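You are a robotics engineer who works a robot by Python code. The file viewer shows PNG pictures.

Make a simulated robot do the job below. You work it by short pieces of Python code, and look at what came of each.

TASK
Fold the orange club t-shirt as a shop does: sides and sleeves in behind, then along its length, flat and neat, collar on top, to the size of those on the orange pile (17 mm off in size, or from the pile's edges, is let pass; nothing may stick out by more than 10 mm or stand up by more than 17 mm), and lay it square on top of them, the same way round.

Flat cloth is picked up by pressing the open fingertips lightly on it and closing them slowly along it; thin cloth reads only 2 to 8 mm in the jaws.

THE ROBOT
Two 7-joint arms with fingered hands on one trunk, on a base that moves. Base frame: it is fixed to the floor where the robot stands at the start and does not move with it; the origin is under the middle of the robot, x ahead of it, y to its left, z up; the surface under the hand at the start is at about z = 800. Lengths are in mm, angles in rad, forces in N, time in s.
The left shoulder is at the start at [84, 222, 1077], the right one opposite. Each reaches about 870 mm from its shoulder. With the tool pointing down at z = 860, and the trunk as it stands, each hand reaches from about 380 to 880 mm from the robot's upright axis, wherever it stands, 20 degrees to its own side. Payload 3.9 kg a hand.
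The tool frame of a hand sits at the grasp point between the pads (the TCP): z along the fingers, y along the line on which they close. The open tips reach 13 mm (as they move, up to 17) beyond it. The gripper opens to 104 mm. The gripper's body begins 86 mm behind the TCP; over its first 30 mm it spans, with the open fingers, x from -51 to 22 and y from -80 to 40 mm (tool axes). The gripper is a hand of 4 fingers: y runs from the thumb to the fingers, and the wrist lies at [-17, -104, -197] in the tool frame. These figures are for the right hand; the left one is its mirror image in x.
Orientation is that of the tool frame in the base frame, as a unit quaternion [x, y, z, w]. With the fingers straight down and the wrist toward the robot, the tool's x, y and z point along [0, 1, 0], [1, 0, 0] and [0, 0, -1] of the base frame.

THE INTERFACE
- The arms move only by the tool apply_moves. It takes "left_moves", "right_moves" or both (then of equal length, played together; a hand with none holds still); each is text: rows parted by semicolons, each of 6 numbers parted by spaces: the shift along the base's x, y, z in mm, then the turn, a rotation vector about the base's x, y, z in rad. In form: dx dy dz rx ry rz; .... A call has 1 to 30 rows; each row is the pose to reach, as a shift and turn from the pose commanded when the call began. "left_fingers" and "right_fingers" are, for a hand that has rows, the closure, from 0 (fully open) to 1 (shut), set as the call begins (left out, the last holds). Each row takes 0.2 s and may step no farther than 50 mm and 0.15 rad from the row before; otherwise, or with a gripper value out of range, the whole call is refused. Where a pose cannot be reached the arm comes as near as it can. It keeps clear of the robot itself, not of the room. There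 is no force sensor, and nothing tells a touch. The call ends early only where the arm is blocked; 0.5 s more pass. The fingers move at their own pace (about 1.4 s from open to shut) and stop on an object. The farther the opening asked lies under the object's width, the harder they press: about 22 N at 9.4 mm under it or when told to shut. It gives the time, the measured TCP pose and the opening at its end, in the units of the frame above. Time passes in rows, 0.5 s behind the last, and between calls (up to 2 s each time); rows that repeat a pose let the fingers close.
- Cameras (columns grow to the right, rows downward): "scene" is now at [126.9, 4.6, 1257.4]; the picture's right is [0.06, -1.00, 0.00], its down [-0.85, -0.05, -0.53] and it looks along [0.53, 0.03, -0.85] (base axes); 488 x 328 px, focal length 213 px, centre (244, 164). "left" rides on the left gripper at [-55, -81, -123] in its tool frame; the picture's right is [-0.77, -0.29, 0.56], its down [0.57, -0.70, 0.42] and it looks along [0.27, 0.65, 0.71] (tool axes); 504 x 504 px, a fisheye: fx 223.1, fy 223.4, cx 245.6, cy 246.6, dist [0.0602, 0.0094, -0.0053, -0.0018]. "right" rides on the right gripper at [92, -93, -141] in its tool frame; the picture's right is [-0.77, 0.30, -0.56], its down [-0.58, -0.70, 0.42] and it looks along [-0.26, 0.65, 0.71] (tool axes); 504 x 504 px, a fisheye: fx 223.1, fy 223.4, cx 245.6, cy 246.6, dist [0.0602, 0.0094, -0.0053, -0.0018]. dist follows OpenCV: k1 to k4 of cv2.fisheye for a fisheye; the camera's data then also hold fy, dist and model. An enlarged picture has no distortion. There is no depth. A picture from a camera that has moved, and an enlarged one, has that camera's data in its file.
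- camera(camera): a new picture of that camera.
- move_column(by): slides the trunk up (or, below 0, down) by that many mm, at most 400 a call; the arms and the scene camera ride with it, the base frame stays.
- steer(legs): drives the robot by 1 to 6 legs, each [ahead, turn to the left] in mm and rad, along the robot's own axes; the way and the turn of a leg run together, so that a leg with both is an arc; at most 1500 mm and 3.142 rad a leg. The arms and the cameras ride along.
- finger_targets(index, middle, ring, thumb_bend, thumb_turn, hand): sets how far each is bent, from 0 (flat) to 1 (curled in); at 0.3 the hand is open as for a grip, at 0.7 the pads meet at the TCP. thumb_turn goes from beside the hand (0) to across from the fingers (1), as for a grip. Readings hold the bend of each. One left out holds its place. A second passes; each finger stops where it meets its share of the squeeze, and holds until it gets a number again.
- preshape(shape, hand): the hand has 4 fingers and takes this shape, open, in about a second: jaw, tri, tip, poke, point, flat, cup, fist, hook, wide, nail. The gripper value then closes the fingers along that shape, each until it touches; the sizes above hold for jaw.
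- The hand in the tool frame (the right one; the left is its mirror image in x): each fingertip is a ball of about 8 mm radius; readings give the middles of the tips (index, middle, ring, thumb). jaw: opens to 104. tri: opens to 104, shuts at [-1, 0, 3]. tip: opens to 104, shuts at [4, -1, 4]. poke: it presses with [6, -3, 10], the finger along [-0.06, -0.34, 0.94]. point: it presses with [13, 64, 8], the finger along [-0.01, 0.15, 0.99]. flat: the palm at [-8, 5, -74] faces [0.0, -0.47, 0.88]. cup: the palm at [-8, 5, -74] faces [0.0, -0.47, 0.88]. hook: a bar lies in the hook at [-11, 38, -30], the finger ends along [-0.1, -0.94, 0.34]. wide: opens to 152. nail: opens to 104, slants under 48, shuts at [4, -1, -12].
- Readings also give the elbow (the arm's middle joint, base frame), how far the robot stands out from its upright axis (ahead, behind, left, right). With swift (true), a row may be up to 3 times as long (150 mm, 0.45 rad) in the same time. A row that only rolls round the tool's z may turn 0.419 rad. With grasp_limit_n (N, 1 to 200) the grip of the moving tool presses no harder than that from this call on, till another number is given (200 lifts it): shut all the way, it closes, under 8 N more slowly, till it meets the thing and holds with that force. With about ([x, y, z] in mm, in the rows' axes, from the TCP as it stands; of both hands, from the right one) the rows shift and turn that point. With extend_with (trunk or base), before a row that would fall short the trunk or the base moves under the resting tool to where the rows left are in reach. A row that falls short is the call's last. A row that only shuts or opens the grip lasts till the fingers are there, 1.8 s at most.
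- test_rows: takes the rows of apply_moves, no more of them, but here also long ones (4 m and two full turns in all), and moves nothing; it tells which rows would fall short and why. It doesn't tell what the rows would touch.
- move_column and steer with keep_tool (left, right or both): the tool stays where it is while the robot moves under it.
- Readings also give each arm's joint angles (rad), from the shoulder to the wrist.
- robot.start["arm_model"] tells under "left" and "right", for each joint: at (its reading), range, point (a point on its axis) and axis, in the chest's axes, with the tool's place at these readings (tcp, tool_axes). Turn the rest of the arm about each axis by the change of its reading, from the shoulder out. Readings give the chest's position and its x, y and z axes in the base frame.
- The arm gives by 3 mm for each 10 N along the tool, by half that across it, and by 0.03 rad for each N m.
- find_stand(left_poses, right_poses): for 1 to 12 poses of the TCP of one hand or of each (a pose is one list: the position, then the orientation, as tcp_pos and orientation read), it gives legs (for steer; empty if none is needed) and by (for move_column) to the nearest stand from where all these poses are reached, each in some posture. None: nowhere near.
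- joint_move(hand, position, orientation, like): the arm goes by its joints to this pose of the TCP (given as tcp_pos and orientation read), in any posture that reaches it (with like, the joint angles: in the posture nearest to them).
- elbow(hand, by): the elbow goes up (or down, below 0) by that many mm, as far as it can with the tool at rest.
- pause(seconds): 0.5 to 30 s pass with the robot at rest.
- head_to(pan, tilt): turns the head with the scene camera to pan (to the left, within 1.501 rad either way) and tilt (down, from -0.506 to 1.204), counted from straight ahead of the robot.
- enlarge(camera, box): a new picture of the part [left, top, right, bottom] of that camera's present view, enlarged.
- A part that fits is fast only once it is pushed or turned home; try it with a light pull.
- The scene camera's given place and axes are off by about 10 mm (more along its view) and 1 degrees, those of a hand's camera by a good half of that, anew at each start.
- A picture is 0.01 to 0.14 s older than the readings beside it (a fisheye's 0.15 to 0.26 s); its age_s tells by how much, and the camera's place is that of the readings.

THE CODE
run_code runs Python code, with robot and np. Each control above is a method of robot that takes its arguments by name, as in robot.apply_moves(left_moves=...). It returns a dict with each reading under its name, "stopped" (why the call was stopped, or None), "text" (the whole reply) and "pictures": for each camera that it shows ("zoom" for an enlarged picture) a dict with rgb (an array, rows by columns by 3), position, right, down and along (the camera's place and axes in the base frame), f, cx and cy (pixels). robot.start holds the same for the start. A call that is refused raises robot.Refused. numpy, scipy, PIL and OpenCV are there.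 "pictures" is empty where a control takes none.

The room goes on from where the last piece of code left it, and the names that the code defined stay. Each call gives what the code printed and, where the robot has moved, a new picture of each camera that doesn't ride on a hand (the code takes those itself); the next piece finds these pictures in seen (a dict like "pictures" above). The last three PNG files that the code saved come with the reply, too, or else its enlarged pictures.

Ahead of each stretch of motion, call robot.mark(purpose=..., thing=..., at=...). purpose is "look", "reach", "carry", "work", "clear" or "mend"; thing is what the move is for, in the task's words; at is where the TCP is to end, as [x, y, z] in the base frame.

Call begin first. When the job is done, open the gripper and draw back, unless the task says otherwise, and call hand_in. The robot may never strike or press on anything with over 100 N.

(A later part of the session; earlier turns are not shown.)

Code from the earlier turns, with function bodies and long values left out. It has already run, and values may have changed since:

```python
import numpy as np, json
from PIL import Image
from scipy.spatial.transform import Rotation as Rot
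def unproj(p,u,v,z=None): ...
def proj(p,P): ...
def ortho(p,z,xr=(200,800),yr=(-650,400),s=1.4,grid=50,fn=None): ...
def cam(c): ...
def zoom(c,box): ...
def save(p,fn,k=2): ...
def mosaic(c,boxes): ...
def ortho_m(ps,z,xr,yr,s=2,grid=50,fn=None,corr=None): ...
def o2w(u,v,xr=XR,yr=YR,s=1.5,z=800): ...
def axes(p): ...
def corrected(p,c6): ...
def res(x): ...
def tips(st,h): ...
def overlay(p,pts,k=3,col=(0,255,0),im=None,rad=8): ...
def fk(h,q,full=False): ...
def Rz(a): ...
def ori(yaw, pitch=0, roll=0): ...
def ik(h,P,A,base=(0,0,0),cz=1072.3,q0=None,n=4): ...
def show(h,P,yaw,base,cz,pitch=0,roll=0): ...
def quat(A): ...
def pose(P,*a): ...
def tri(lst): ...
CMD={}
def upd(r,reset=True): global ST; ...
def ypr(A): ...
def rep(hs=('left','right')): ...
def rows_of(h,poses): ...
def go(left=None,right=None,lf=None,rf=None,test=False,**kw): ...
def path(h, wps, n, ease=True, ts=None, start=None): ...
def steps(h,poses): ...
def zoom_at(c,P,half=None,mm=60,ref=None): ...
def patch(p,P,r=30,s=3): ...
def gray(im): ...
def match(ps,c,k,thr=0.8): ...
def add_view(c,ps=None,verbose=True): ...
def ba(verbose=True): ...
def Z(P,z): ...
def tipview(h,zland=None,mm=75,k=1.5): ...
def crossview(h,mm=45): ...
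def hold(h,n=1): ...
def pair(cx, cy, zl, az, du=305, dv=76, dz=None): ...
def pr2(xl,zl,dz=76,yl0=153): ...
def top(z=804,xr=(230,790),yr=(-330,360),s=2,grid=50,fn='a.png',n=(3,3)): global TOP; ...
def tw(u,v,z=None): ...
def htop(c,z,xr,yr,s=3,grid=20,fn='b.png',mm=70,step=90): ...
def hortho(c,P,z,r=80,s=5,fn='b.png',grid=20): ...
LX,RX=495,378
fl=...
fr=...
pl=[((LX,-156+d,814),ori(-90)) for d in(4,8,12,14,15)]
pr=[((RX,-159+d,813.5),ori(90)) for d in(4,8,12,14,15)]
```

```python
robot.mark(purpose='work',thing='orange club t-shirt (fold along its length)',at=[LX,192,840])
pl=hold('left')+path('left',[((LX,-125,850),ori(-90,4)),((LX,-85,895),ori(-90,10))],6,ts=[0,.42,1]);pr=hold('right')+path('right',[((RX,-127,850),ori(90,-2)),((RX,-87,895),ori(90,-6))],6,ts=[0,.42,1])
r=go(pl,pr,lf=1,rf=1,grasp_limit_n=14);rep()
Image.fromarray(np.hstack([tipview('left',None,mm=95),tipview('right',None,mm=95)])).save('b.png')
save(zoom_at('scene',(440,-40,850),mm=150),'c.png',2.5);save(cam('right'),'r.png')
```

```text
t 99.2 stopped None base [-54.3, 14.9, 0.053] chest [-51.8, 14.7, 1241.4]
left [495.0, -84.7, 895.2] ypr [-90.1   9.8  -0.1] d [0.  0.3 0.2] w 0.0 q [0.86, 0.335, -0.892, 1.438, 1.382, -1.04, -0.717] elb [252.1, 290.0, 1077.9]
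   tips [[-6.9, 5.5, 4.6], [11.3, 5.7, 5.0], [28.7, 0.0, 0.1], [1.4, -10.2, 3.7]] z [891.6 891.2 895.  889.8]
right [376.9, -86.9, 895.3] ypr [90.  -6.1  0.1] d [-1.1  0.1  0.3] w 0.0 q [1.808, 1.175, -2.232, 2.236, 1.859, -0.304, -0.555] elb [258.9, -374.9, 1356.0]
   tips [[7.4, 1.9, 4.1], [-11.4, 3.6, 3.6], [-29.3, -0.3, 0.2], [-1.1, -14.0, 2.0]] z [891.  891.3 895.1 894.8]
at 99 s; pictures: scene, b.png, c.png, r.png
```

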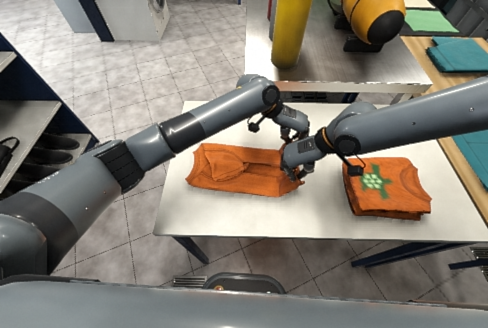

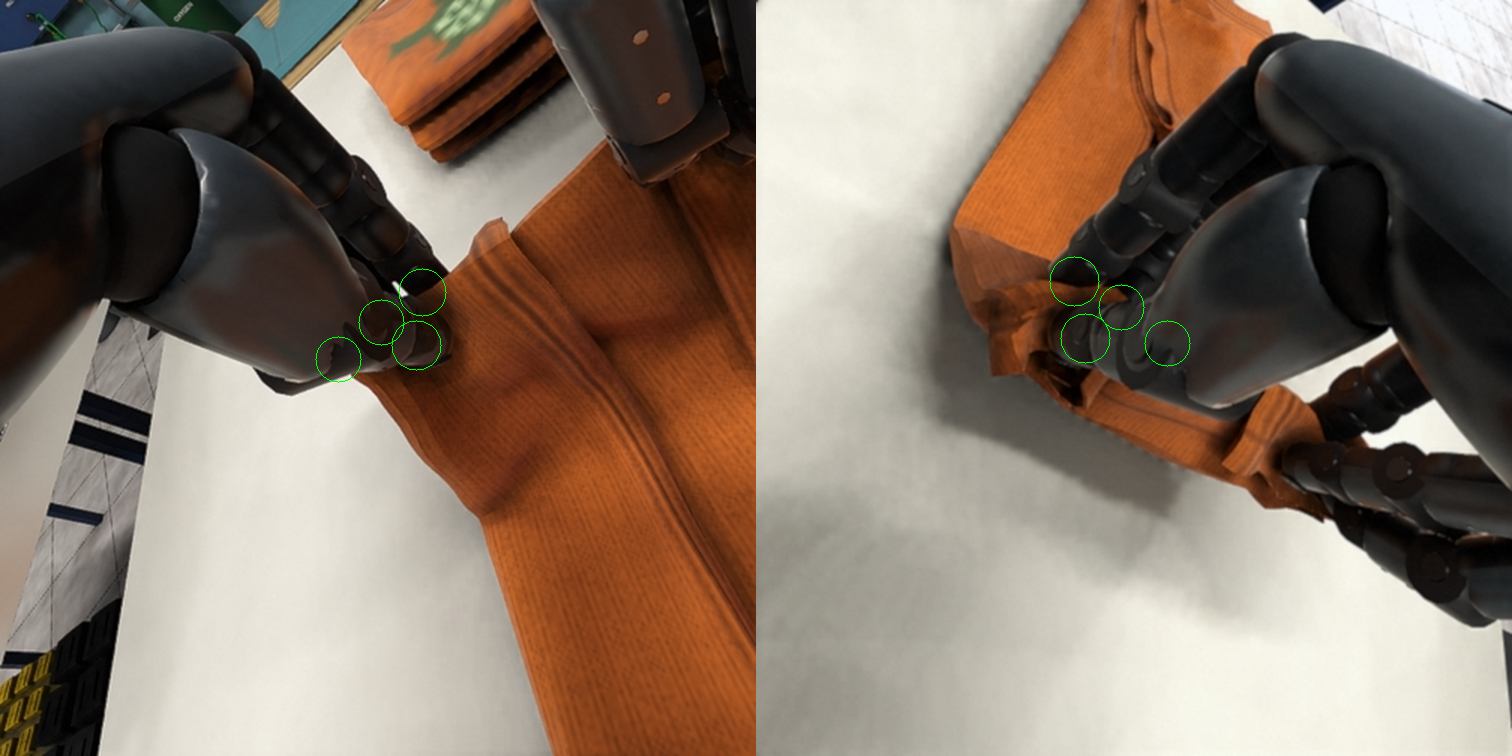

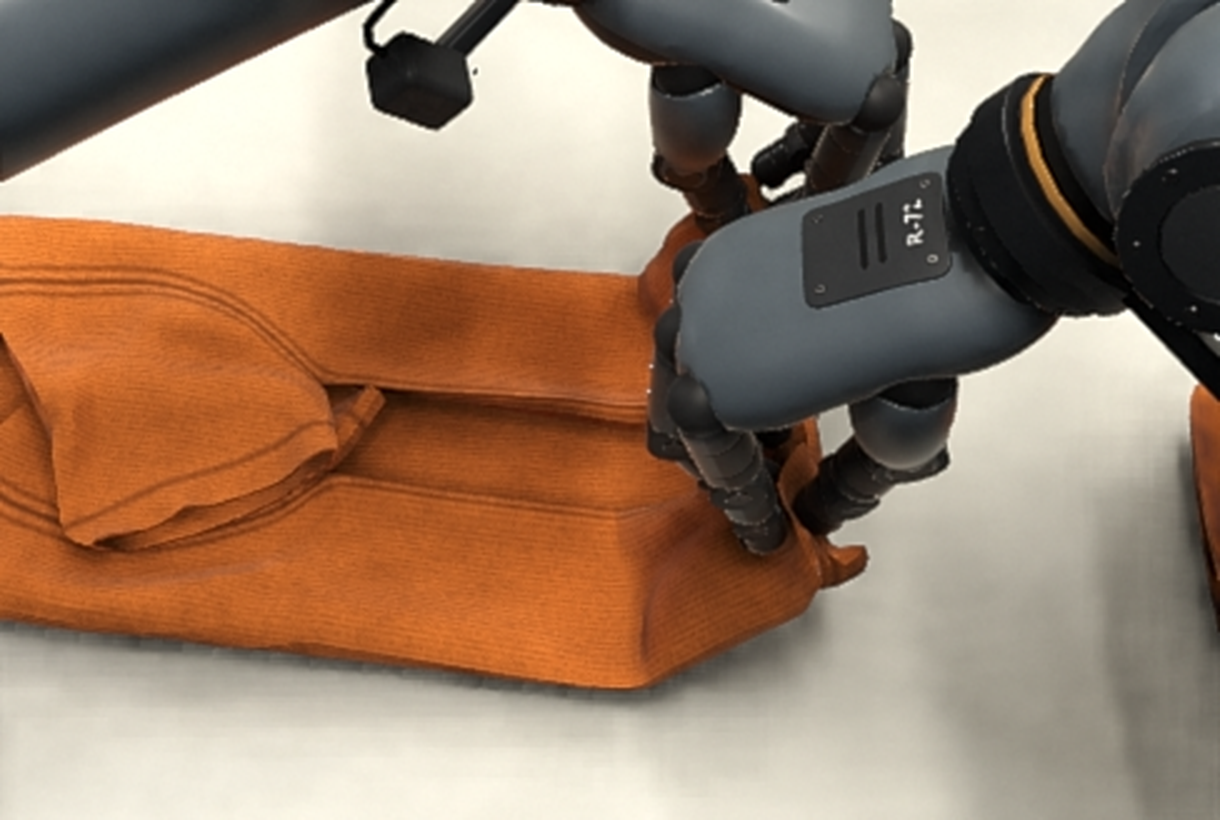

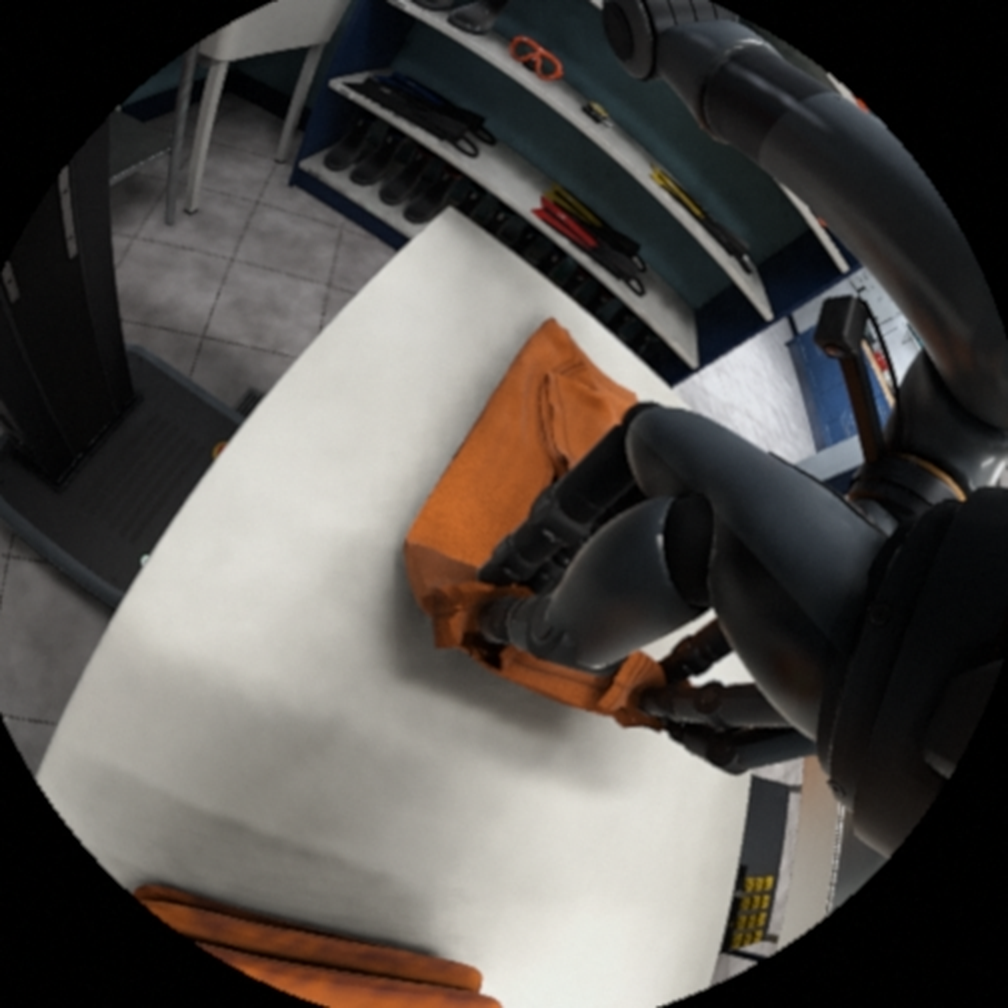

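```python
top(z=808,xr=(300,620),yr=(-280,300),s=2.5,grid=20);
```

```text
at 99 s; pictures: a.png
```

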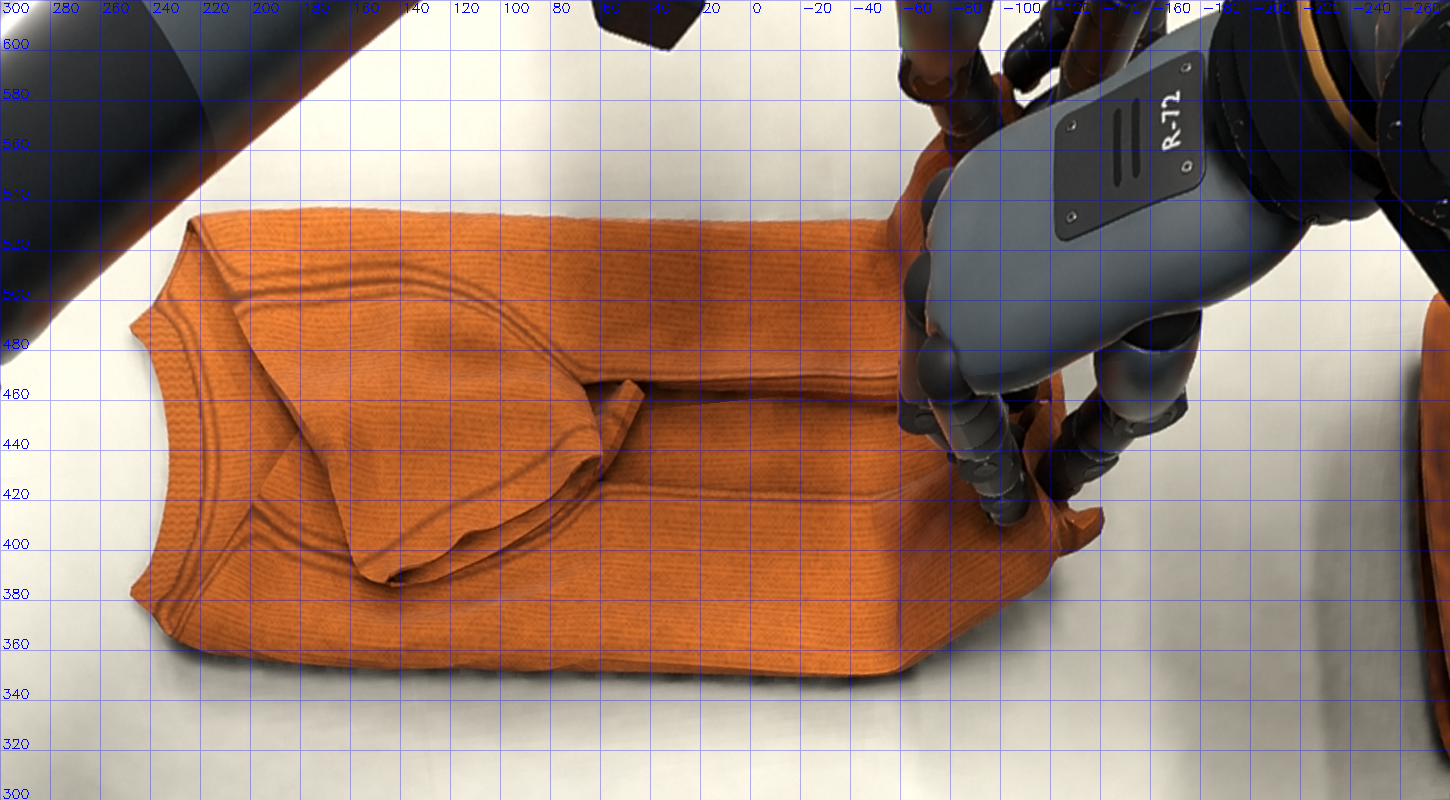

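```python
W=[(-25,943,16,-10,1),(38,963,22,-14,3),(102,925,30,-19,5),(150,880,36,-23,6),(170,858,38,-25,6)]
ts=[0,.26,.48,.72,.91,1]
pl=path('left',[((LX+d,y,z),ori(-90,p)) for y,z,p,q,d in W],16,ts=ts);pr=path('right',[((RX+d,y-2,z),ori(90,q)) for y,z,p,q,d in W],16,ts=ts)
print(steps('left',pl),steps('right',pr));t=go(pl,pr,test=True)
if 'every row' in t['text']:
    r=go(pl,pr);rep()
    top(z=812,xr=(300,620),yr=(-100,340),s=3,grid=20);save(cam('left'),'l.png');save(cam('right'),'r.png')
```

```text
(np.float64(26.088885665035264), 0.04277767774495918) (np.float64(26.088885665035264), 0.027653892448179774)
every row is in reach
left fingertips at the last pose, as now bent (base frame): [[494.0, 163.0, 858.0], [512.0, 163.0, 858.0], [530.0, 170.0, 858.0], [502.0, 177.0, 848.0]]
right fingertips at the last pose, as now bent (base frame): [[376.0, 169.0, 854.0], [394.0, 170.0, 853.0], [412.0, 168.0, 859.0], [384.0, 154.0, 862.0]]
t 102.9 stopped None base [-54.3, 14.9, 0.053] chest [-51.9, 15.1, 1241.3]
left [500.9, 170.1, 859.1] ypr [-90.3  38.   -0.1] d [-0.1  0.1  1.1] w 0.0 q [0.545, 0.572, -0.351, 1.117, 2.012, -1.443, -1.587] elb [180.9, 380.8, 1048.1]
   tips [[-6.9, 5.5, 4.6], [11.3, 5.7, 5.0], [28.7, 0.0, 0.1], [1.5, -9.4, 4.6]] z [858.9 858.7 859.  849.7]
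right [383.7, 168.1, 859.1] ypr [ 90.1 -25.    0.2] d [-0.3  0.1  1.1] w 0.0 q [1.848, 0.164, -2.016, 1.559, 1.883, -0.6, 0.037] elb [319.1, -100.0, 1309.1]
   tips [[7.4, 1.9, 4.1], [-11.4, 3.6, 3.6], [-29.3, -0.3, 0.2], [-1.1, -14.0, 2.0]] z [854.6 854.3 858.9 863.2]
at 103 s; pictures: scene, a.png, l.png, r.png
```

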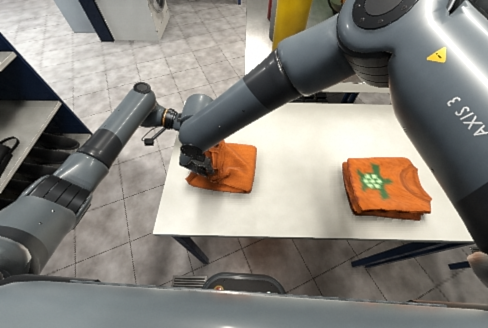

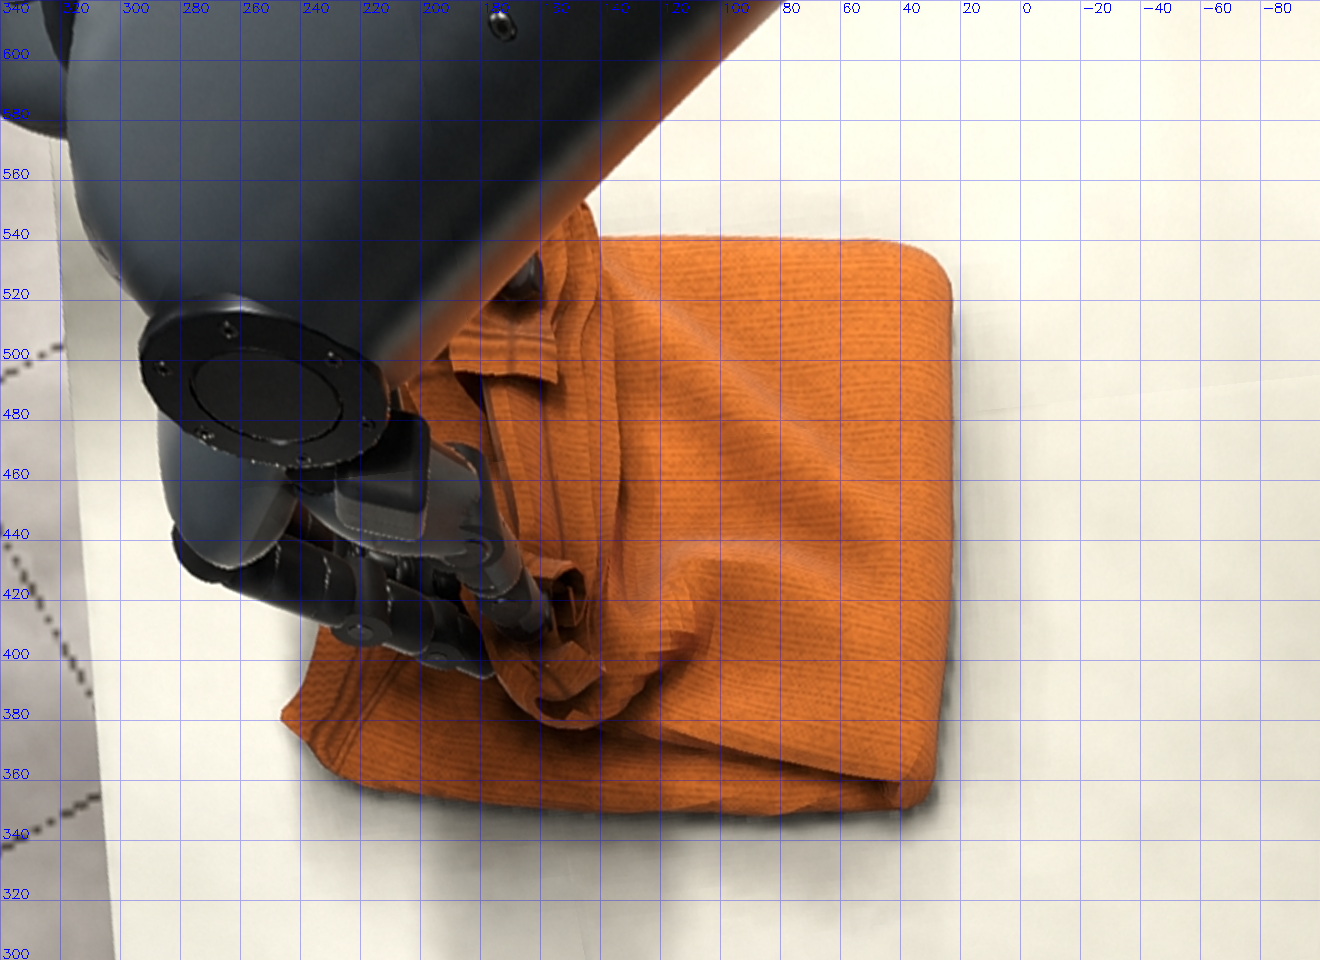

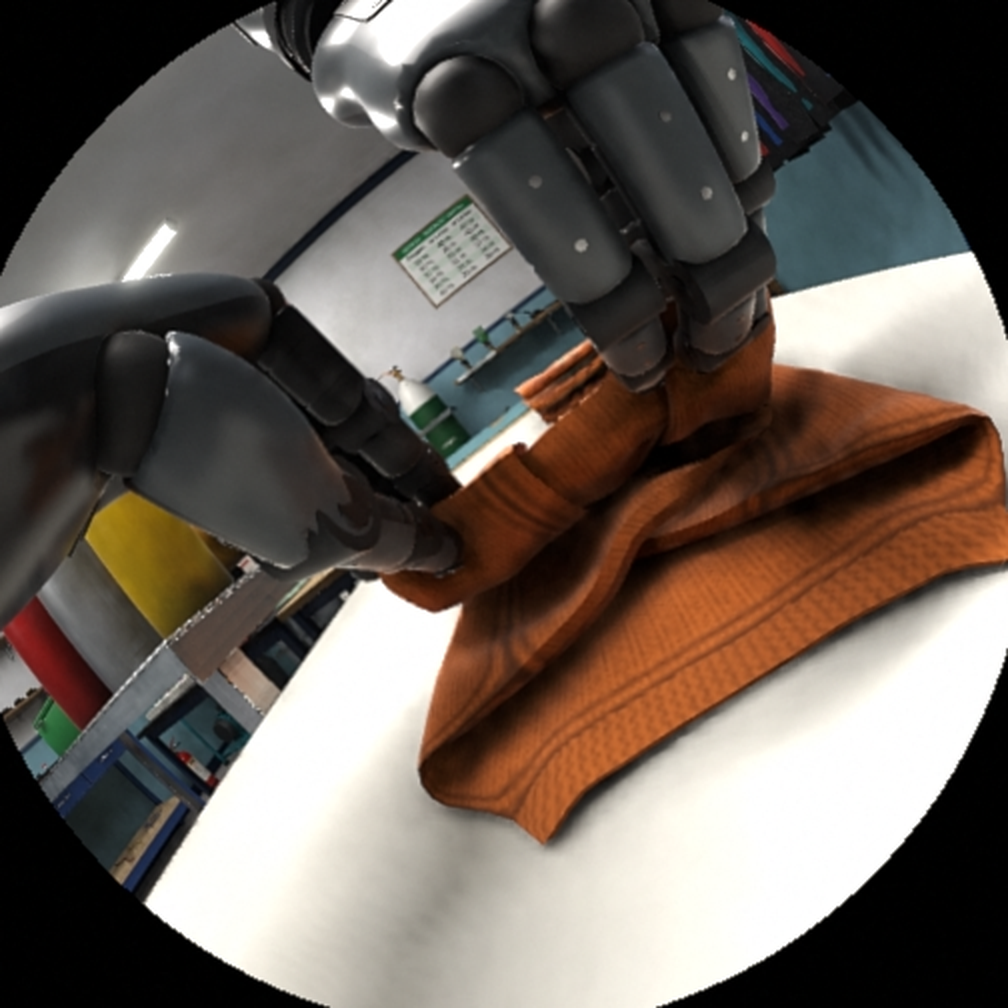

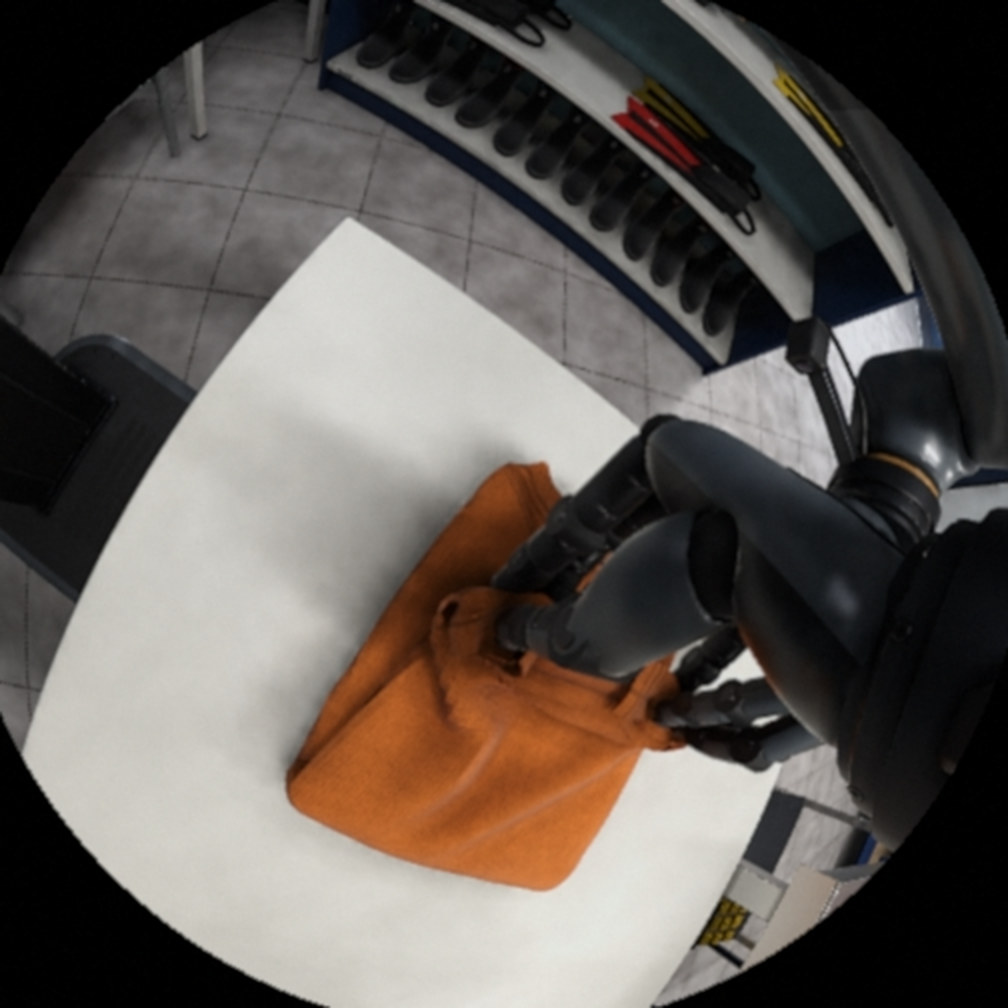

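```python
pl=path('left',[((501,179,841),ori(-90,38))],3);pr=path('right',[((376,176,839),ori(90,-25))],3)
r=go(pl,pr)
robot.mark(purpose='clear',thing='orange club t-shirt (hem)',at=[501,175,885])
pl=[((501,181,842),ori(-90,37)),((501,184,843),ori(-90,35)),((501,188,845),ori(-90,33))];pr=[((376,178,839),ori(90,-24)),((376,182,840),ori(90,-22)),((376,187,842),ori(90,-20))]
pl+=path('left',[((501,192,870),ori(-90,22)),((499,170,890),ori(-90,0))],7,start=pl[-1],ts=[0,.38,1]);pr+=path('right',[((376,190,870),ori(90,-14)),((378,168,890),ori(90,0))],7,start=pr[-1],ts=[0,.38,1])
print(steps('left',pl),steps('right',pr))
r=go(pl,pr,lf=0.75,rf=0.75);rep()
top(z=820,xr=(300,620),yr=(-100,340),s=3,grid=20);save(zoom_at('left',(440,160,820),mm=110),'l.png');save(zoom_at('right',(420,150,820),mm=110),'r.png')
```

```text
Traceback (most recent call last):
  File "code52", line 7, in <module>
    print(steps('left',pl),steps('right',pr))
          ~~~~~^^^^^^^^^^^
  File "code8", line 53, in steps
    return max(np.linalg.norm(W[i+1][0]-W[i][0]) for i in range(len(poses))), max(Rot.from_matrix(W[i+1][1]@W[i][1].T).magnitude() for i in range(len(poses)))
           ~~~^^^^^^^^^^^^^^^^^^^^^^^^^^^^^^^^^^^^^^^^^^^^^^^^^^^^^^^^^^^^^^
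  File "code8", line 53, in <genexpr>
    return max(np.linalg.norm(W[i+1][0]-W[i][0]) for i in range(len(poses))), max(Rot.from_matrix(W[i+1][1]@W[i][1].T).magnitude() for i in range(len(poses)))
                              ~~~~~~~~~^~~~~~~~
TypeError: unsupported operand type(s) for -: 'tuple' and 'tuple'
at 105 s; pictures: scene
```

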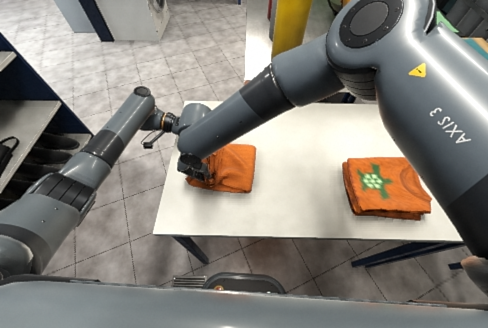

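```python
def steps(h,poses):
    W=[CMD[h]]+list(poses)
    return round(max(np.linalg.norm(np.array(W[i+1][0])-np.array(W[i][0])) for i in range(len(poses))),1), round(max(Rot.from_matrix(W[i+1][1]@W[i][1].T).magnitude() for i in range(len(poses))),3)
print(steps('left',pl),steps('right',pr))
r=go(pl,pr,lf=0.75,rf=0.75);rep()
top(z=820,xr=(300,620),yr=(-100,340),s=3,grid=20);save(zoom_at('left',(440,160,820),mm=110),'l.png');save(zoom_at('right',(420,150,820),mm=110),'r.png')
```

```text
(np.float64(11.9), 0.117) (np.float64(13.3), 0.075)
t 107.8 stopped None base [-54.3, 14.9, 0.053] chest [-51.8, 15.2, 1241.9]
left [499.0, 170.4, 890.2] ypr [-90.   -0.1  -0.2] d [0.  0.4 0.2] w 27.3 q [0.668, 0.78, -0.672, 1.62, 1.538, -1.299, -0.969] elb [193.9, 418.0, 1096.1]
   tips [[-8.1, 21.2, 3.7], [10.4, 20.7, 4.0], [30.9, 20.9, 0.4], [-0.9, -22.1, 3.3]] z [886.5 886.1 889.6 886.9]
right [378.0, 168.1, 890.9] ypr [90.1 -0.   0. ] d [0.  0.1 0.9] w 26.4 q [1.744, 0.508, -2.058, 1.874, 1.194, -0.162, 0.473] elb [336.0, -204.1, 1309.0]
   tips [[9.2, 20.5, 3.7], [-11.1, 20.4, 4.0], [-31.1, 21.6, 0.7], [0.1, -22.5, 2.8]] z [887.2 886.9 890.2 888.1]
at 108 s; pictures: scene, a.png, l.png, r.png
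```

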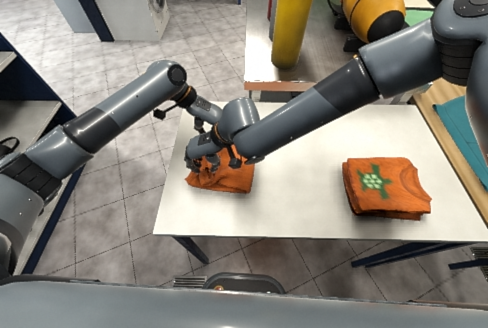

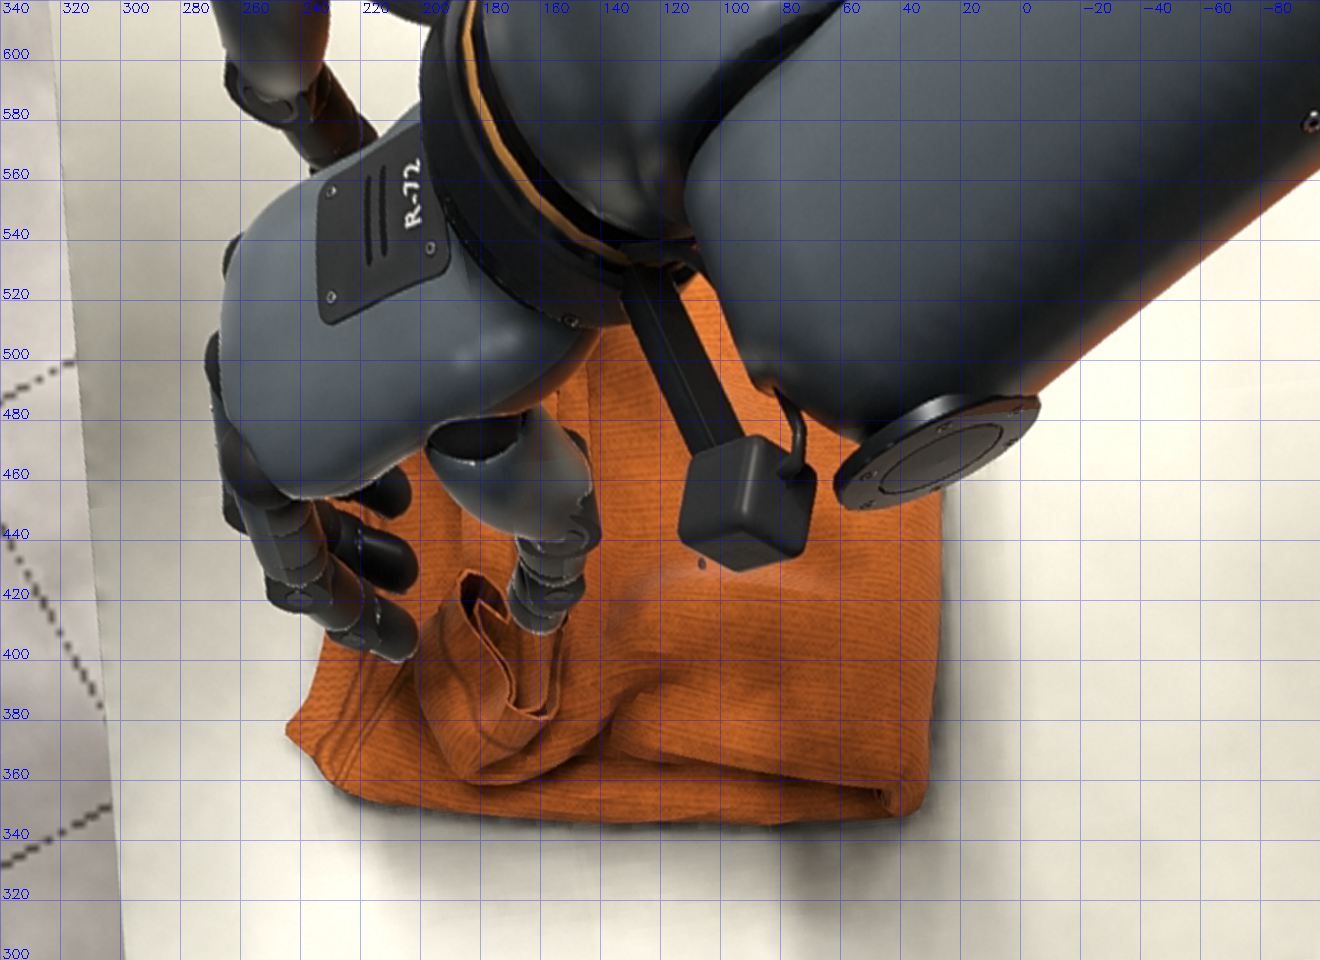

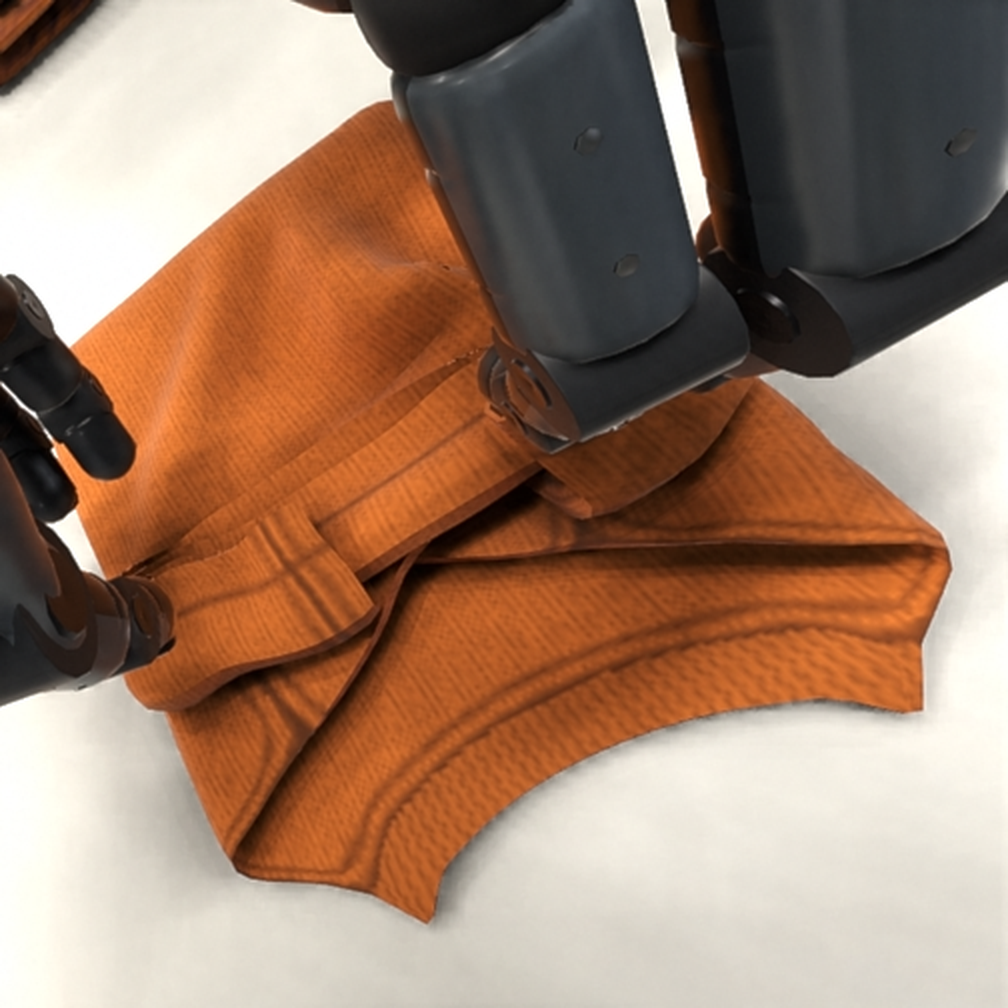

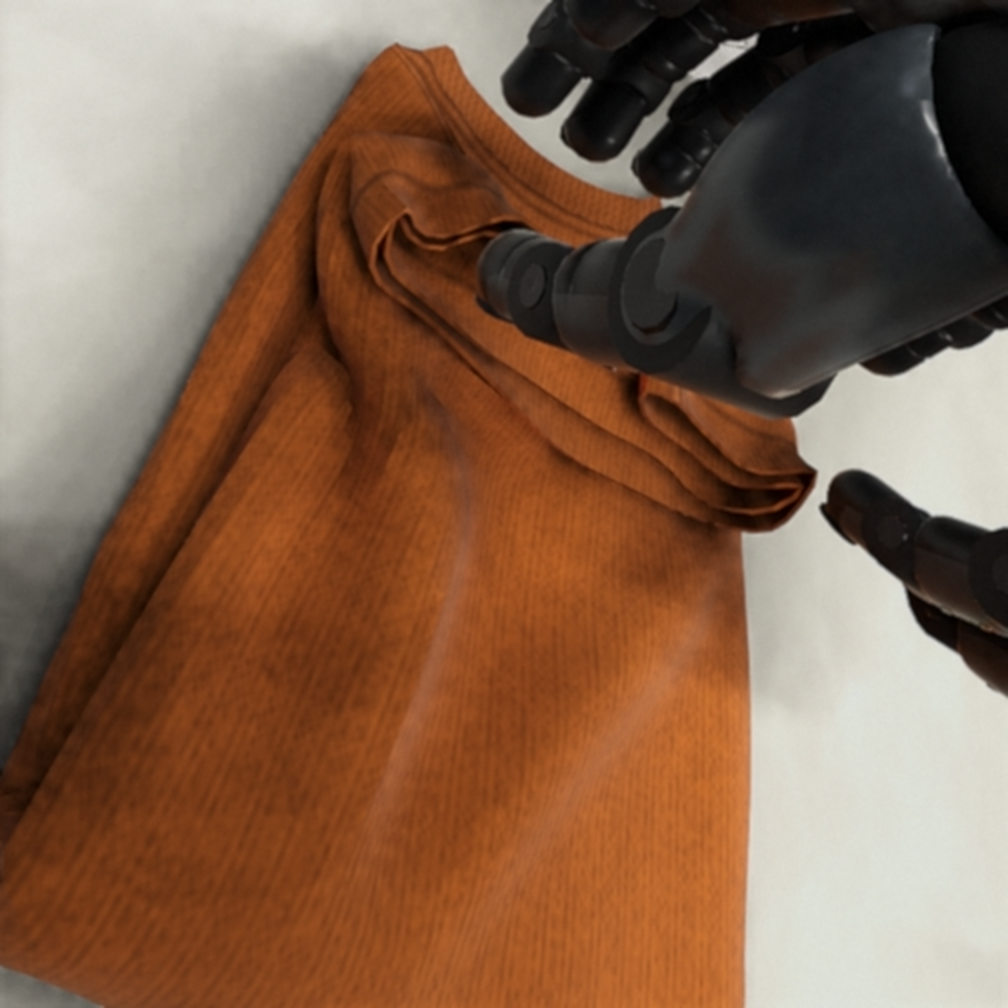

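```python
robot.mark(purpose='work',thing='orange club t-shirt (unroll the hem)',at=[497,160,820])
pl=path('left',[((497,125,870),ori(-90,-2)),((497,116,845),ori(-90,-3)),((497,116,819),ori(-90,-3))],8,ts=[0,.45,.72,1])
pr=path('right',[((384,124,870),ori(90,3)),((385,115,845),ori(90,5)),((385,115,819),ori(90,5))],8,ts=[0,.45,.72,1])
r=go(pl,pr,lf=0.92,rf=0.92);rep()
pl=[((497,116+d,819.3),ori(-90,p)) for d,p in((7,-2.5),(14,-2),(20,-1.7),(22,-1.6))];pr=[((385,115+d,819.3),ori(90,p)) for d,p in((7,4.3),(14,3.6),(20,3.1),(22,3))]
r=go(pl,pr,lf=0.5,rf=0.5);rep()
top(z=820,xr=(300,620),yr=(-100,340),s=3,grid=20);save(zoom_at('left',(440,170,820),mm=100),'l.png');save(zoom_at('right',(420,160,820),mm=100),'r.png')
```

```text
t 109.9 stopped None base [-54.3, 14.9, 0.053] chest [-53.1, 14.8, 1242.1]
left [497.2, 115.2, 822.1] ypr [-89.9  -2.9   0.3] d [ 0.2 -0.8  3.1] w 7.8 q [0.679, 0.616, -0.813, 1.501, 1.377, -1.183, -0.942] elb [206.0, 377.0, 1070.0]
   tips [[-8.0, 10.2, 2.7], [10.3, 11.0, 2.6], [29.2, 11.7, 0.0], [-0.4, -12.2, 2.6]] z [818.8 819.  821.7 820.1]
right [384.6, 115.9, 822.0] ypr [90.2  5.  -0.4] d [-0.4  0.9  3. ] w 7.0 q [1.417, 0.648, -2.014, 1.826, 0.942, -0.112, 0.372] elb [327.9, -270.8, 1226.9]
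   tips [[7.9, 10.8, 4.4], [-11.2, 11.7, 3.7], [-29.7, 12.2, 1.3], [0.1, -12.4, 3.6]] z [818.5 819.4 822.  817.3]
t 111.5 stopped None base [-54.3, 14.9, 0.051] chest [-52.7, 14.5, 1242.1]
left [496.8, 135.7, 821.7] ypr [-90.   -1.3   0.2] d [-0.2 -2.3  2.4] w 44.7 q [0.653, 0.653, -0.775, 1.501, 1.428, -1.19, -1.004] elb [199.1, 388.1, 1071.0]
   tips [[-8.6, 29.1, 3.6], [11.4, 30.6, 2.8], [31.6, 29.9, 0.3], [-1.0, -24.5, 2.0]] z [817.4 818.3 820.9 820.2]
right [384.1, 136.5, 821.1] ypr [90.2  3.1  0.2] d [-0.9 -0.5  1.8] w 44.1 q [1.471, 0.557, -2.033, 1.778, 1.009, -0.129, 0.394] elb [335.1, -241.9, 1234.1]
   tips [[9.2, 27.1, 3.3], [-11.7, 30.5, 2.8], [-31.6, 29.8, 1.7], [0.5, -23.3, 1.0]] z [819.3 819.9 820.9 818.8]
at 112 s; pictures: scene, a.png, l.png, r.png
```

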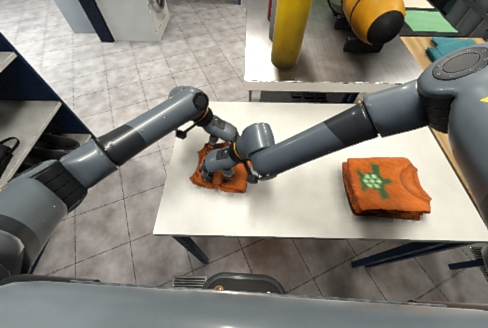

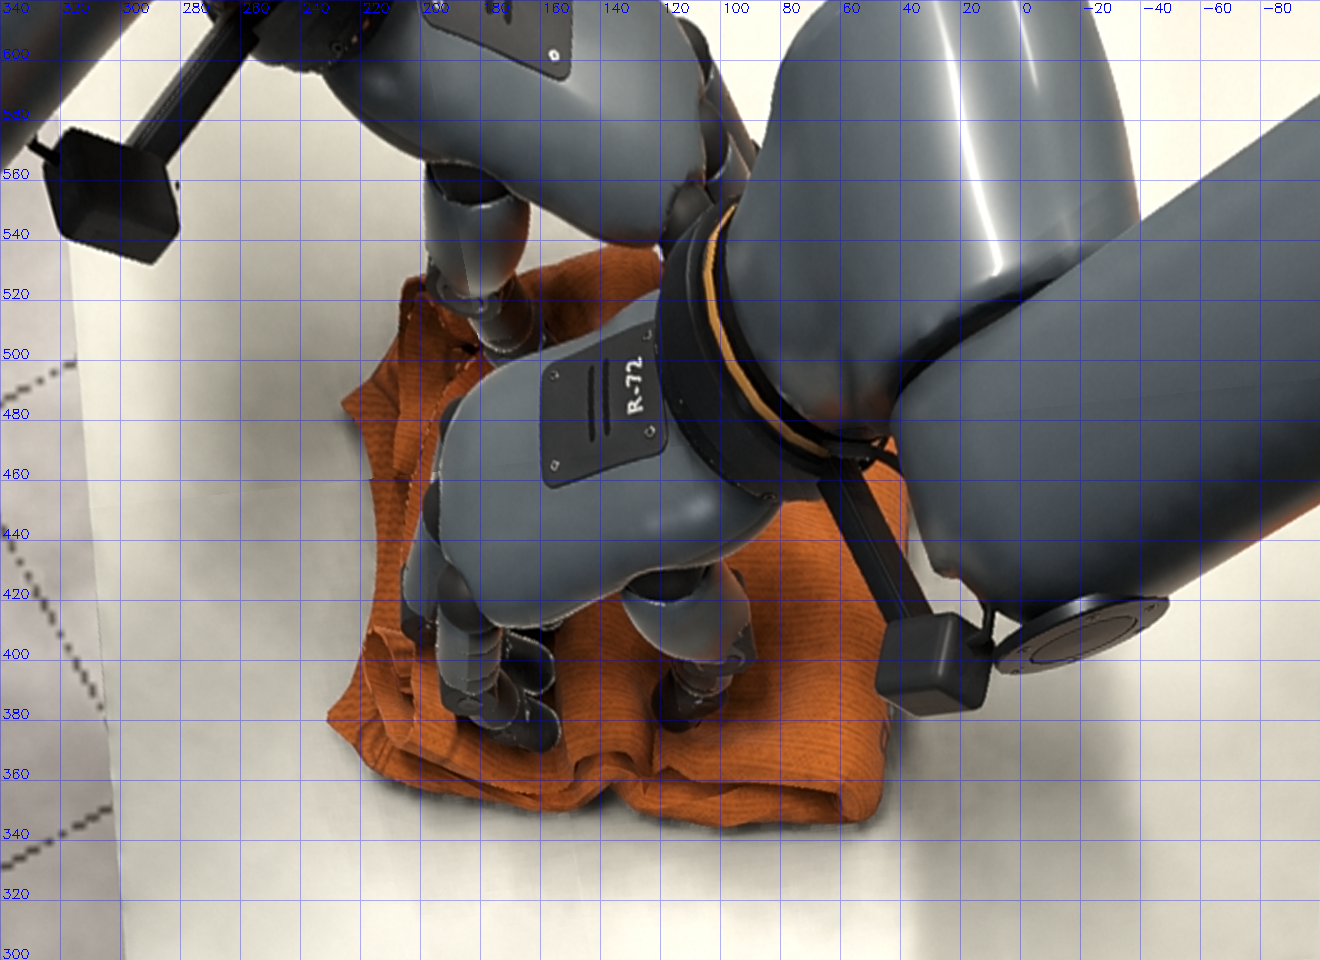

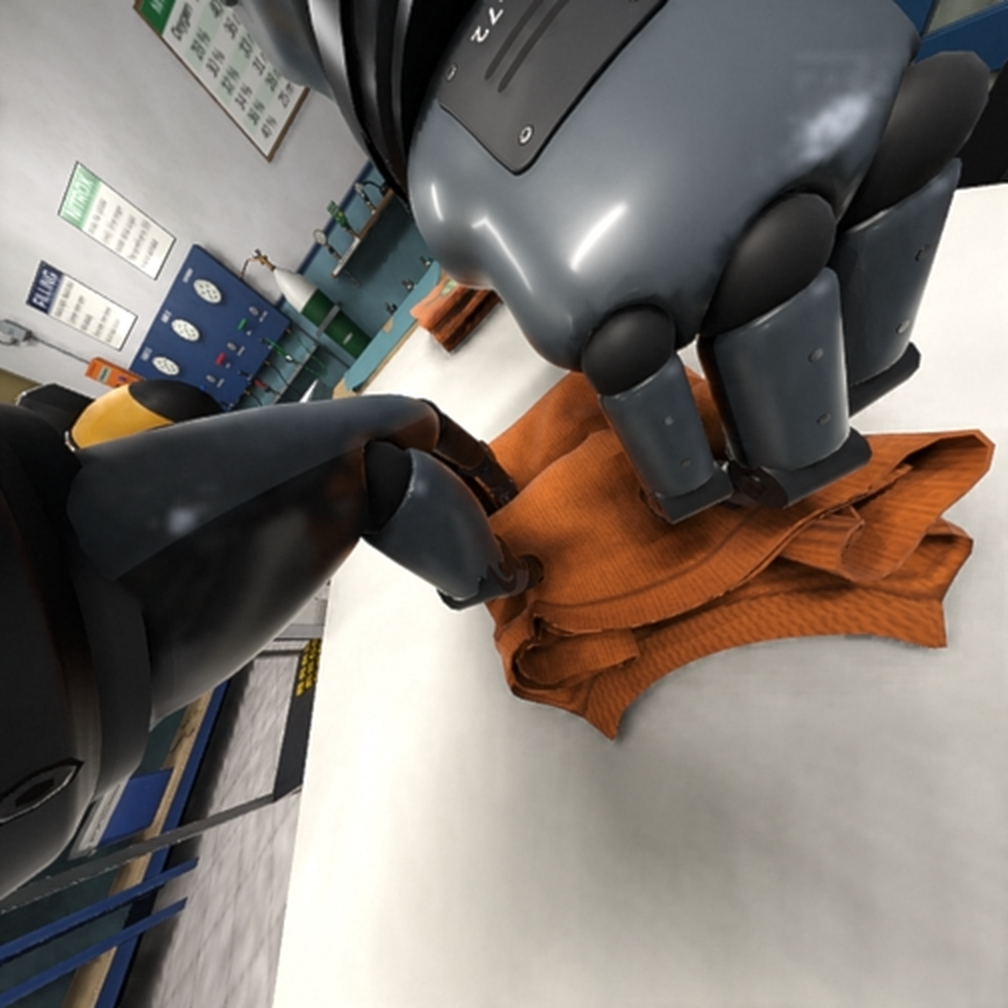

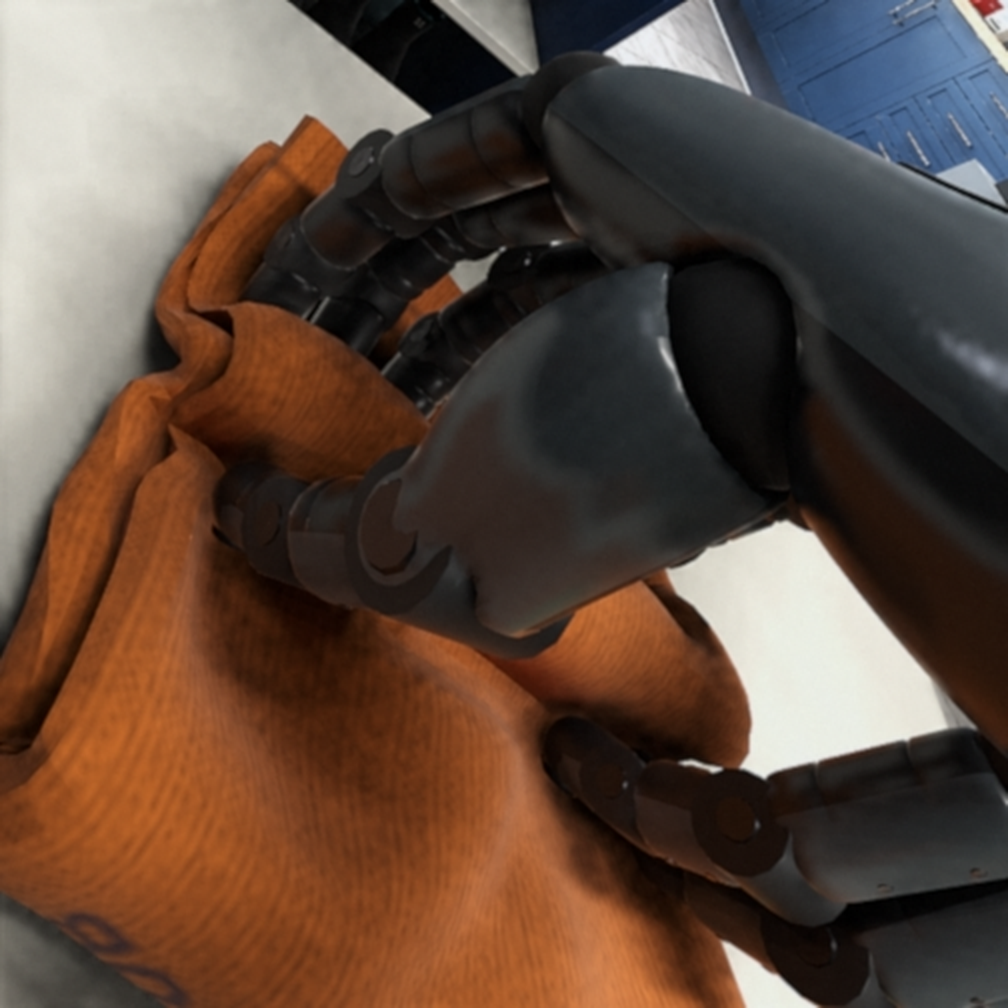

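```python
r=robot.camera(camera='scene');print({k:v for k,v in r.items() if 'finger' in k or 'width' in k or k=='time'})
top(z=820,xr=(300,620),yr=(-100,340),s=3,grid=20);save(zoom_at('left',(470,150,820),mm=70),'l.png');save(zoom_at('right',(390,150,820),mm=70),'r.png')
```

```text
{}
at 112 s; pictures: a.png, l.png, r.png
```

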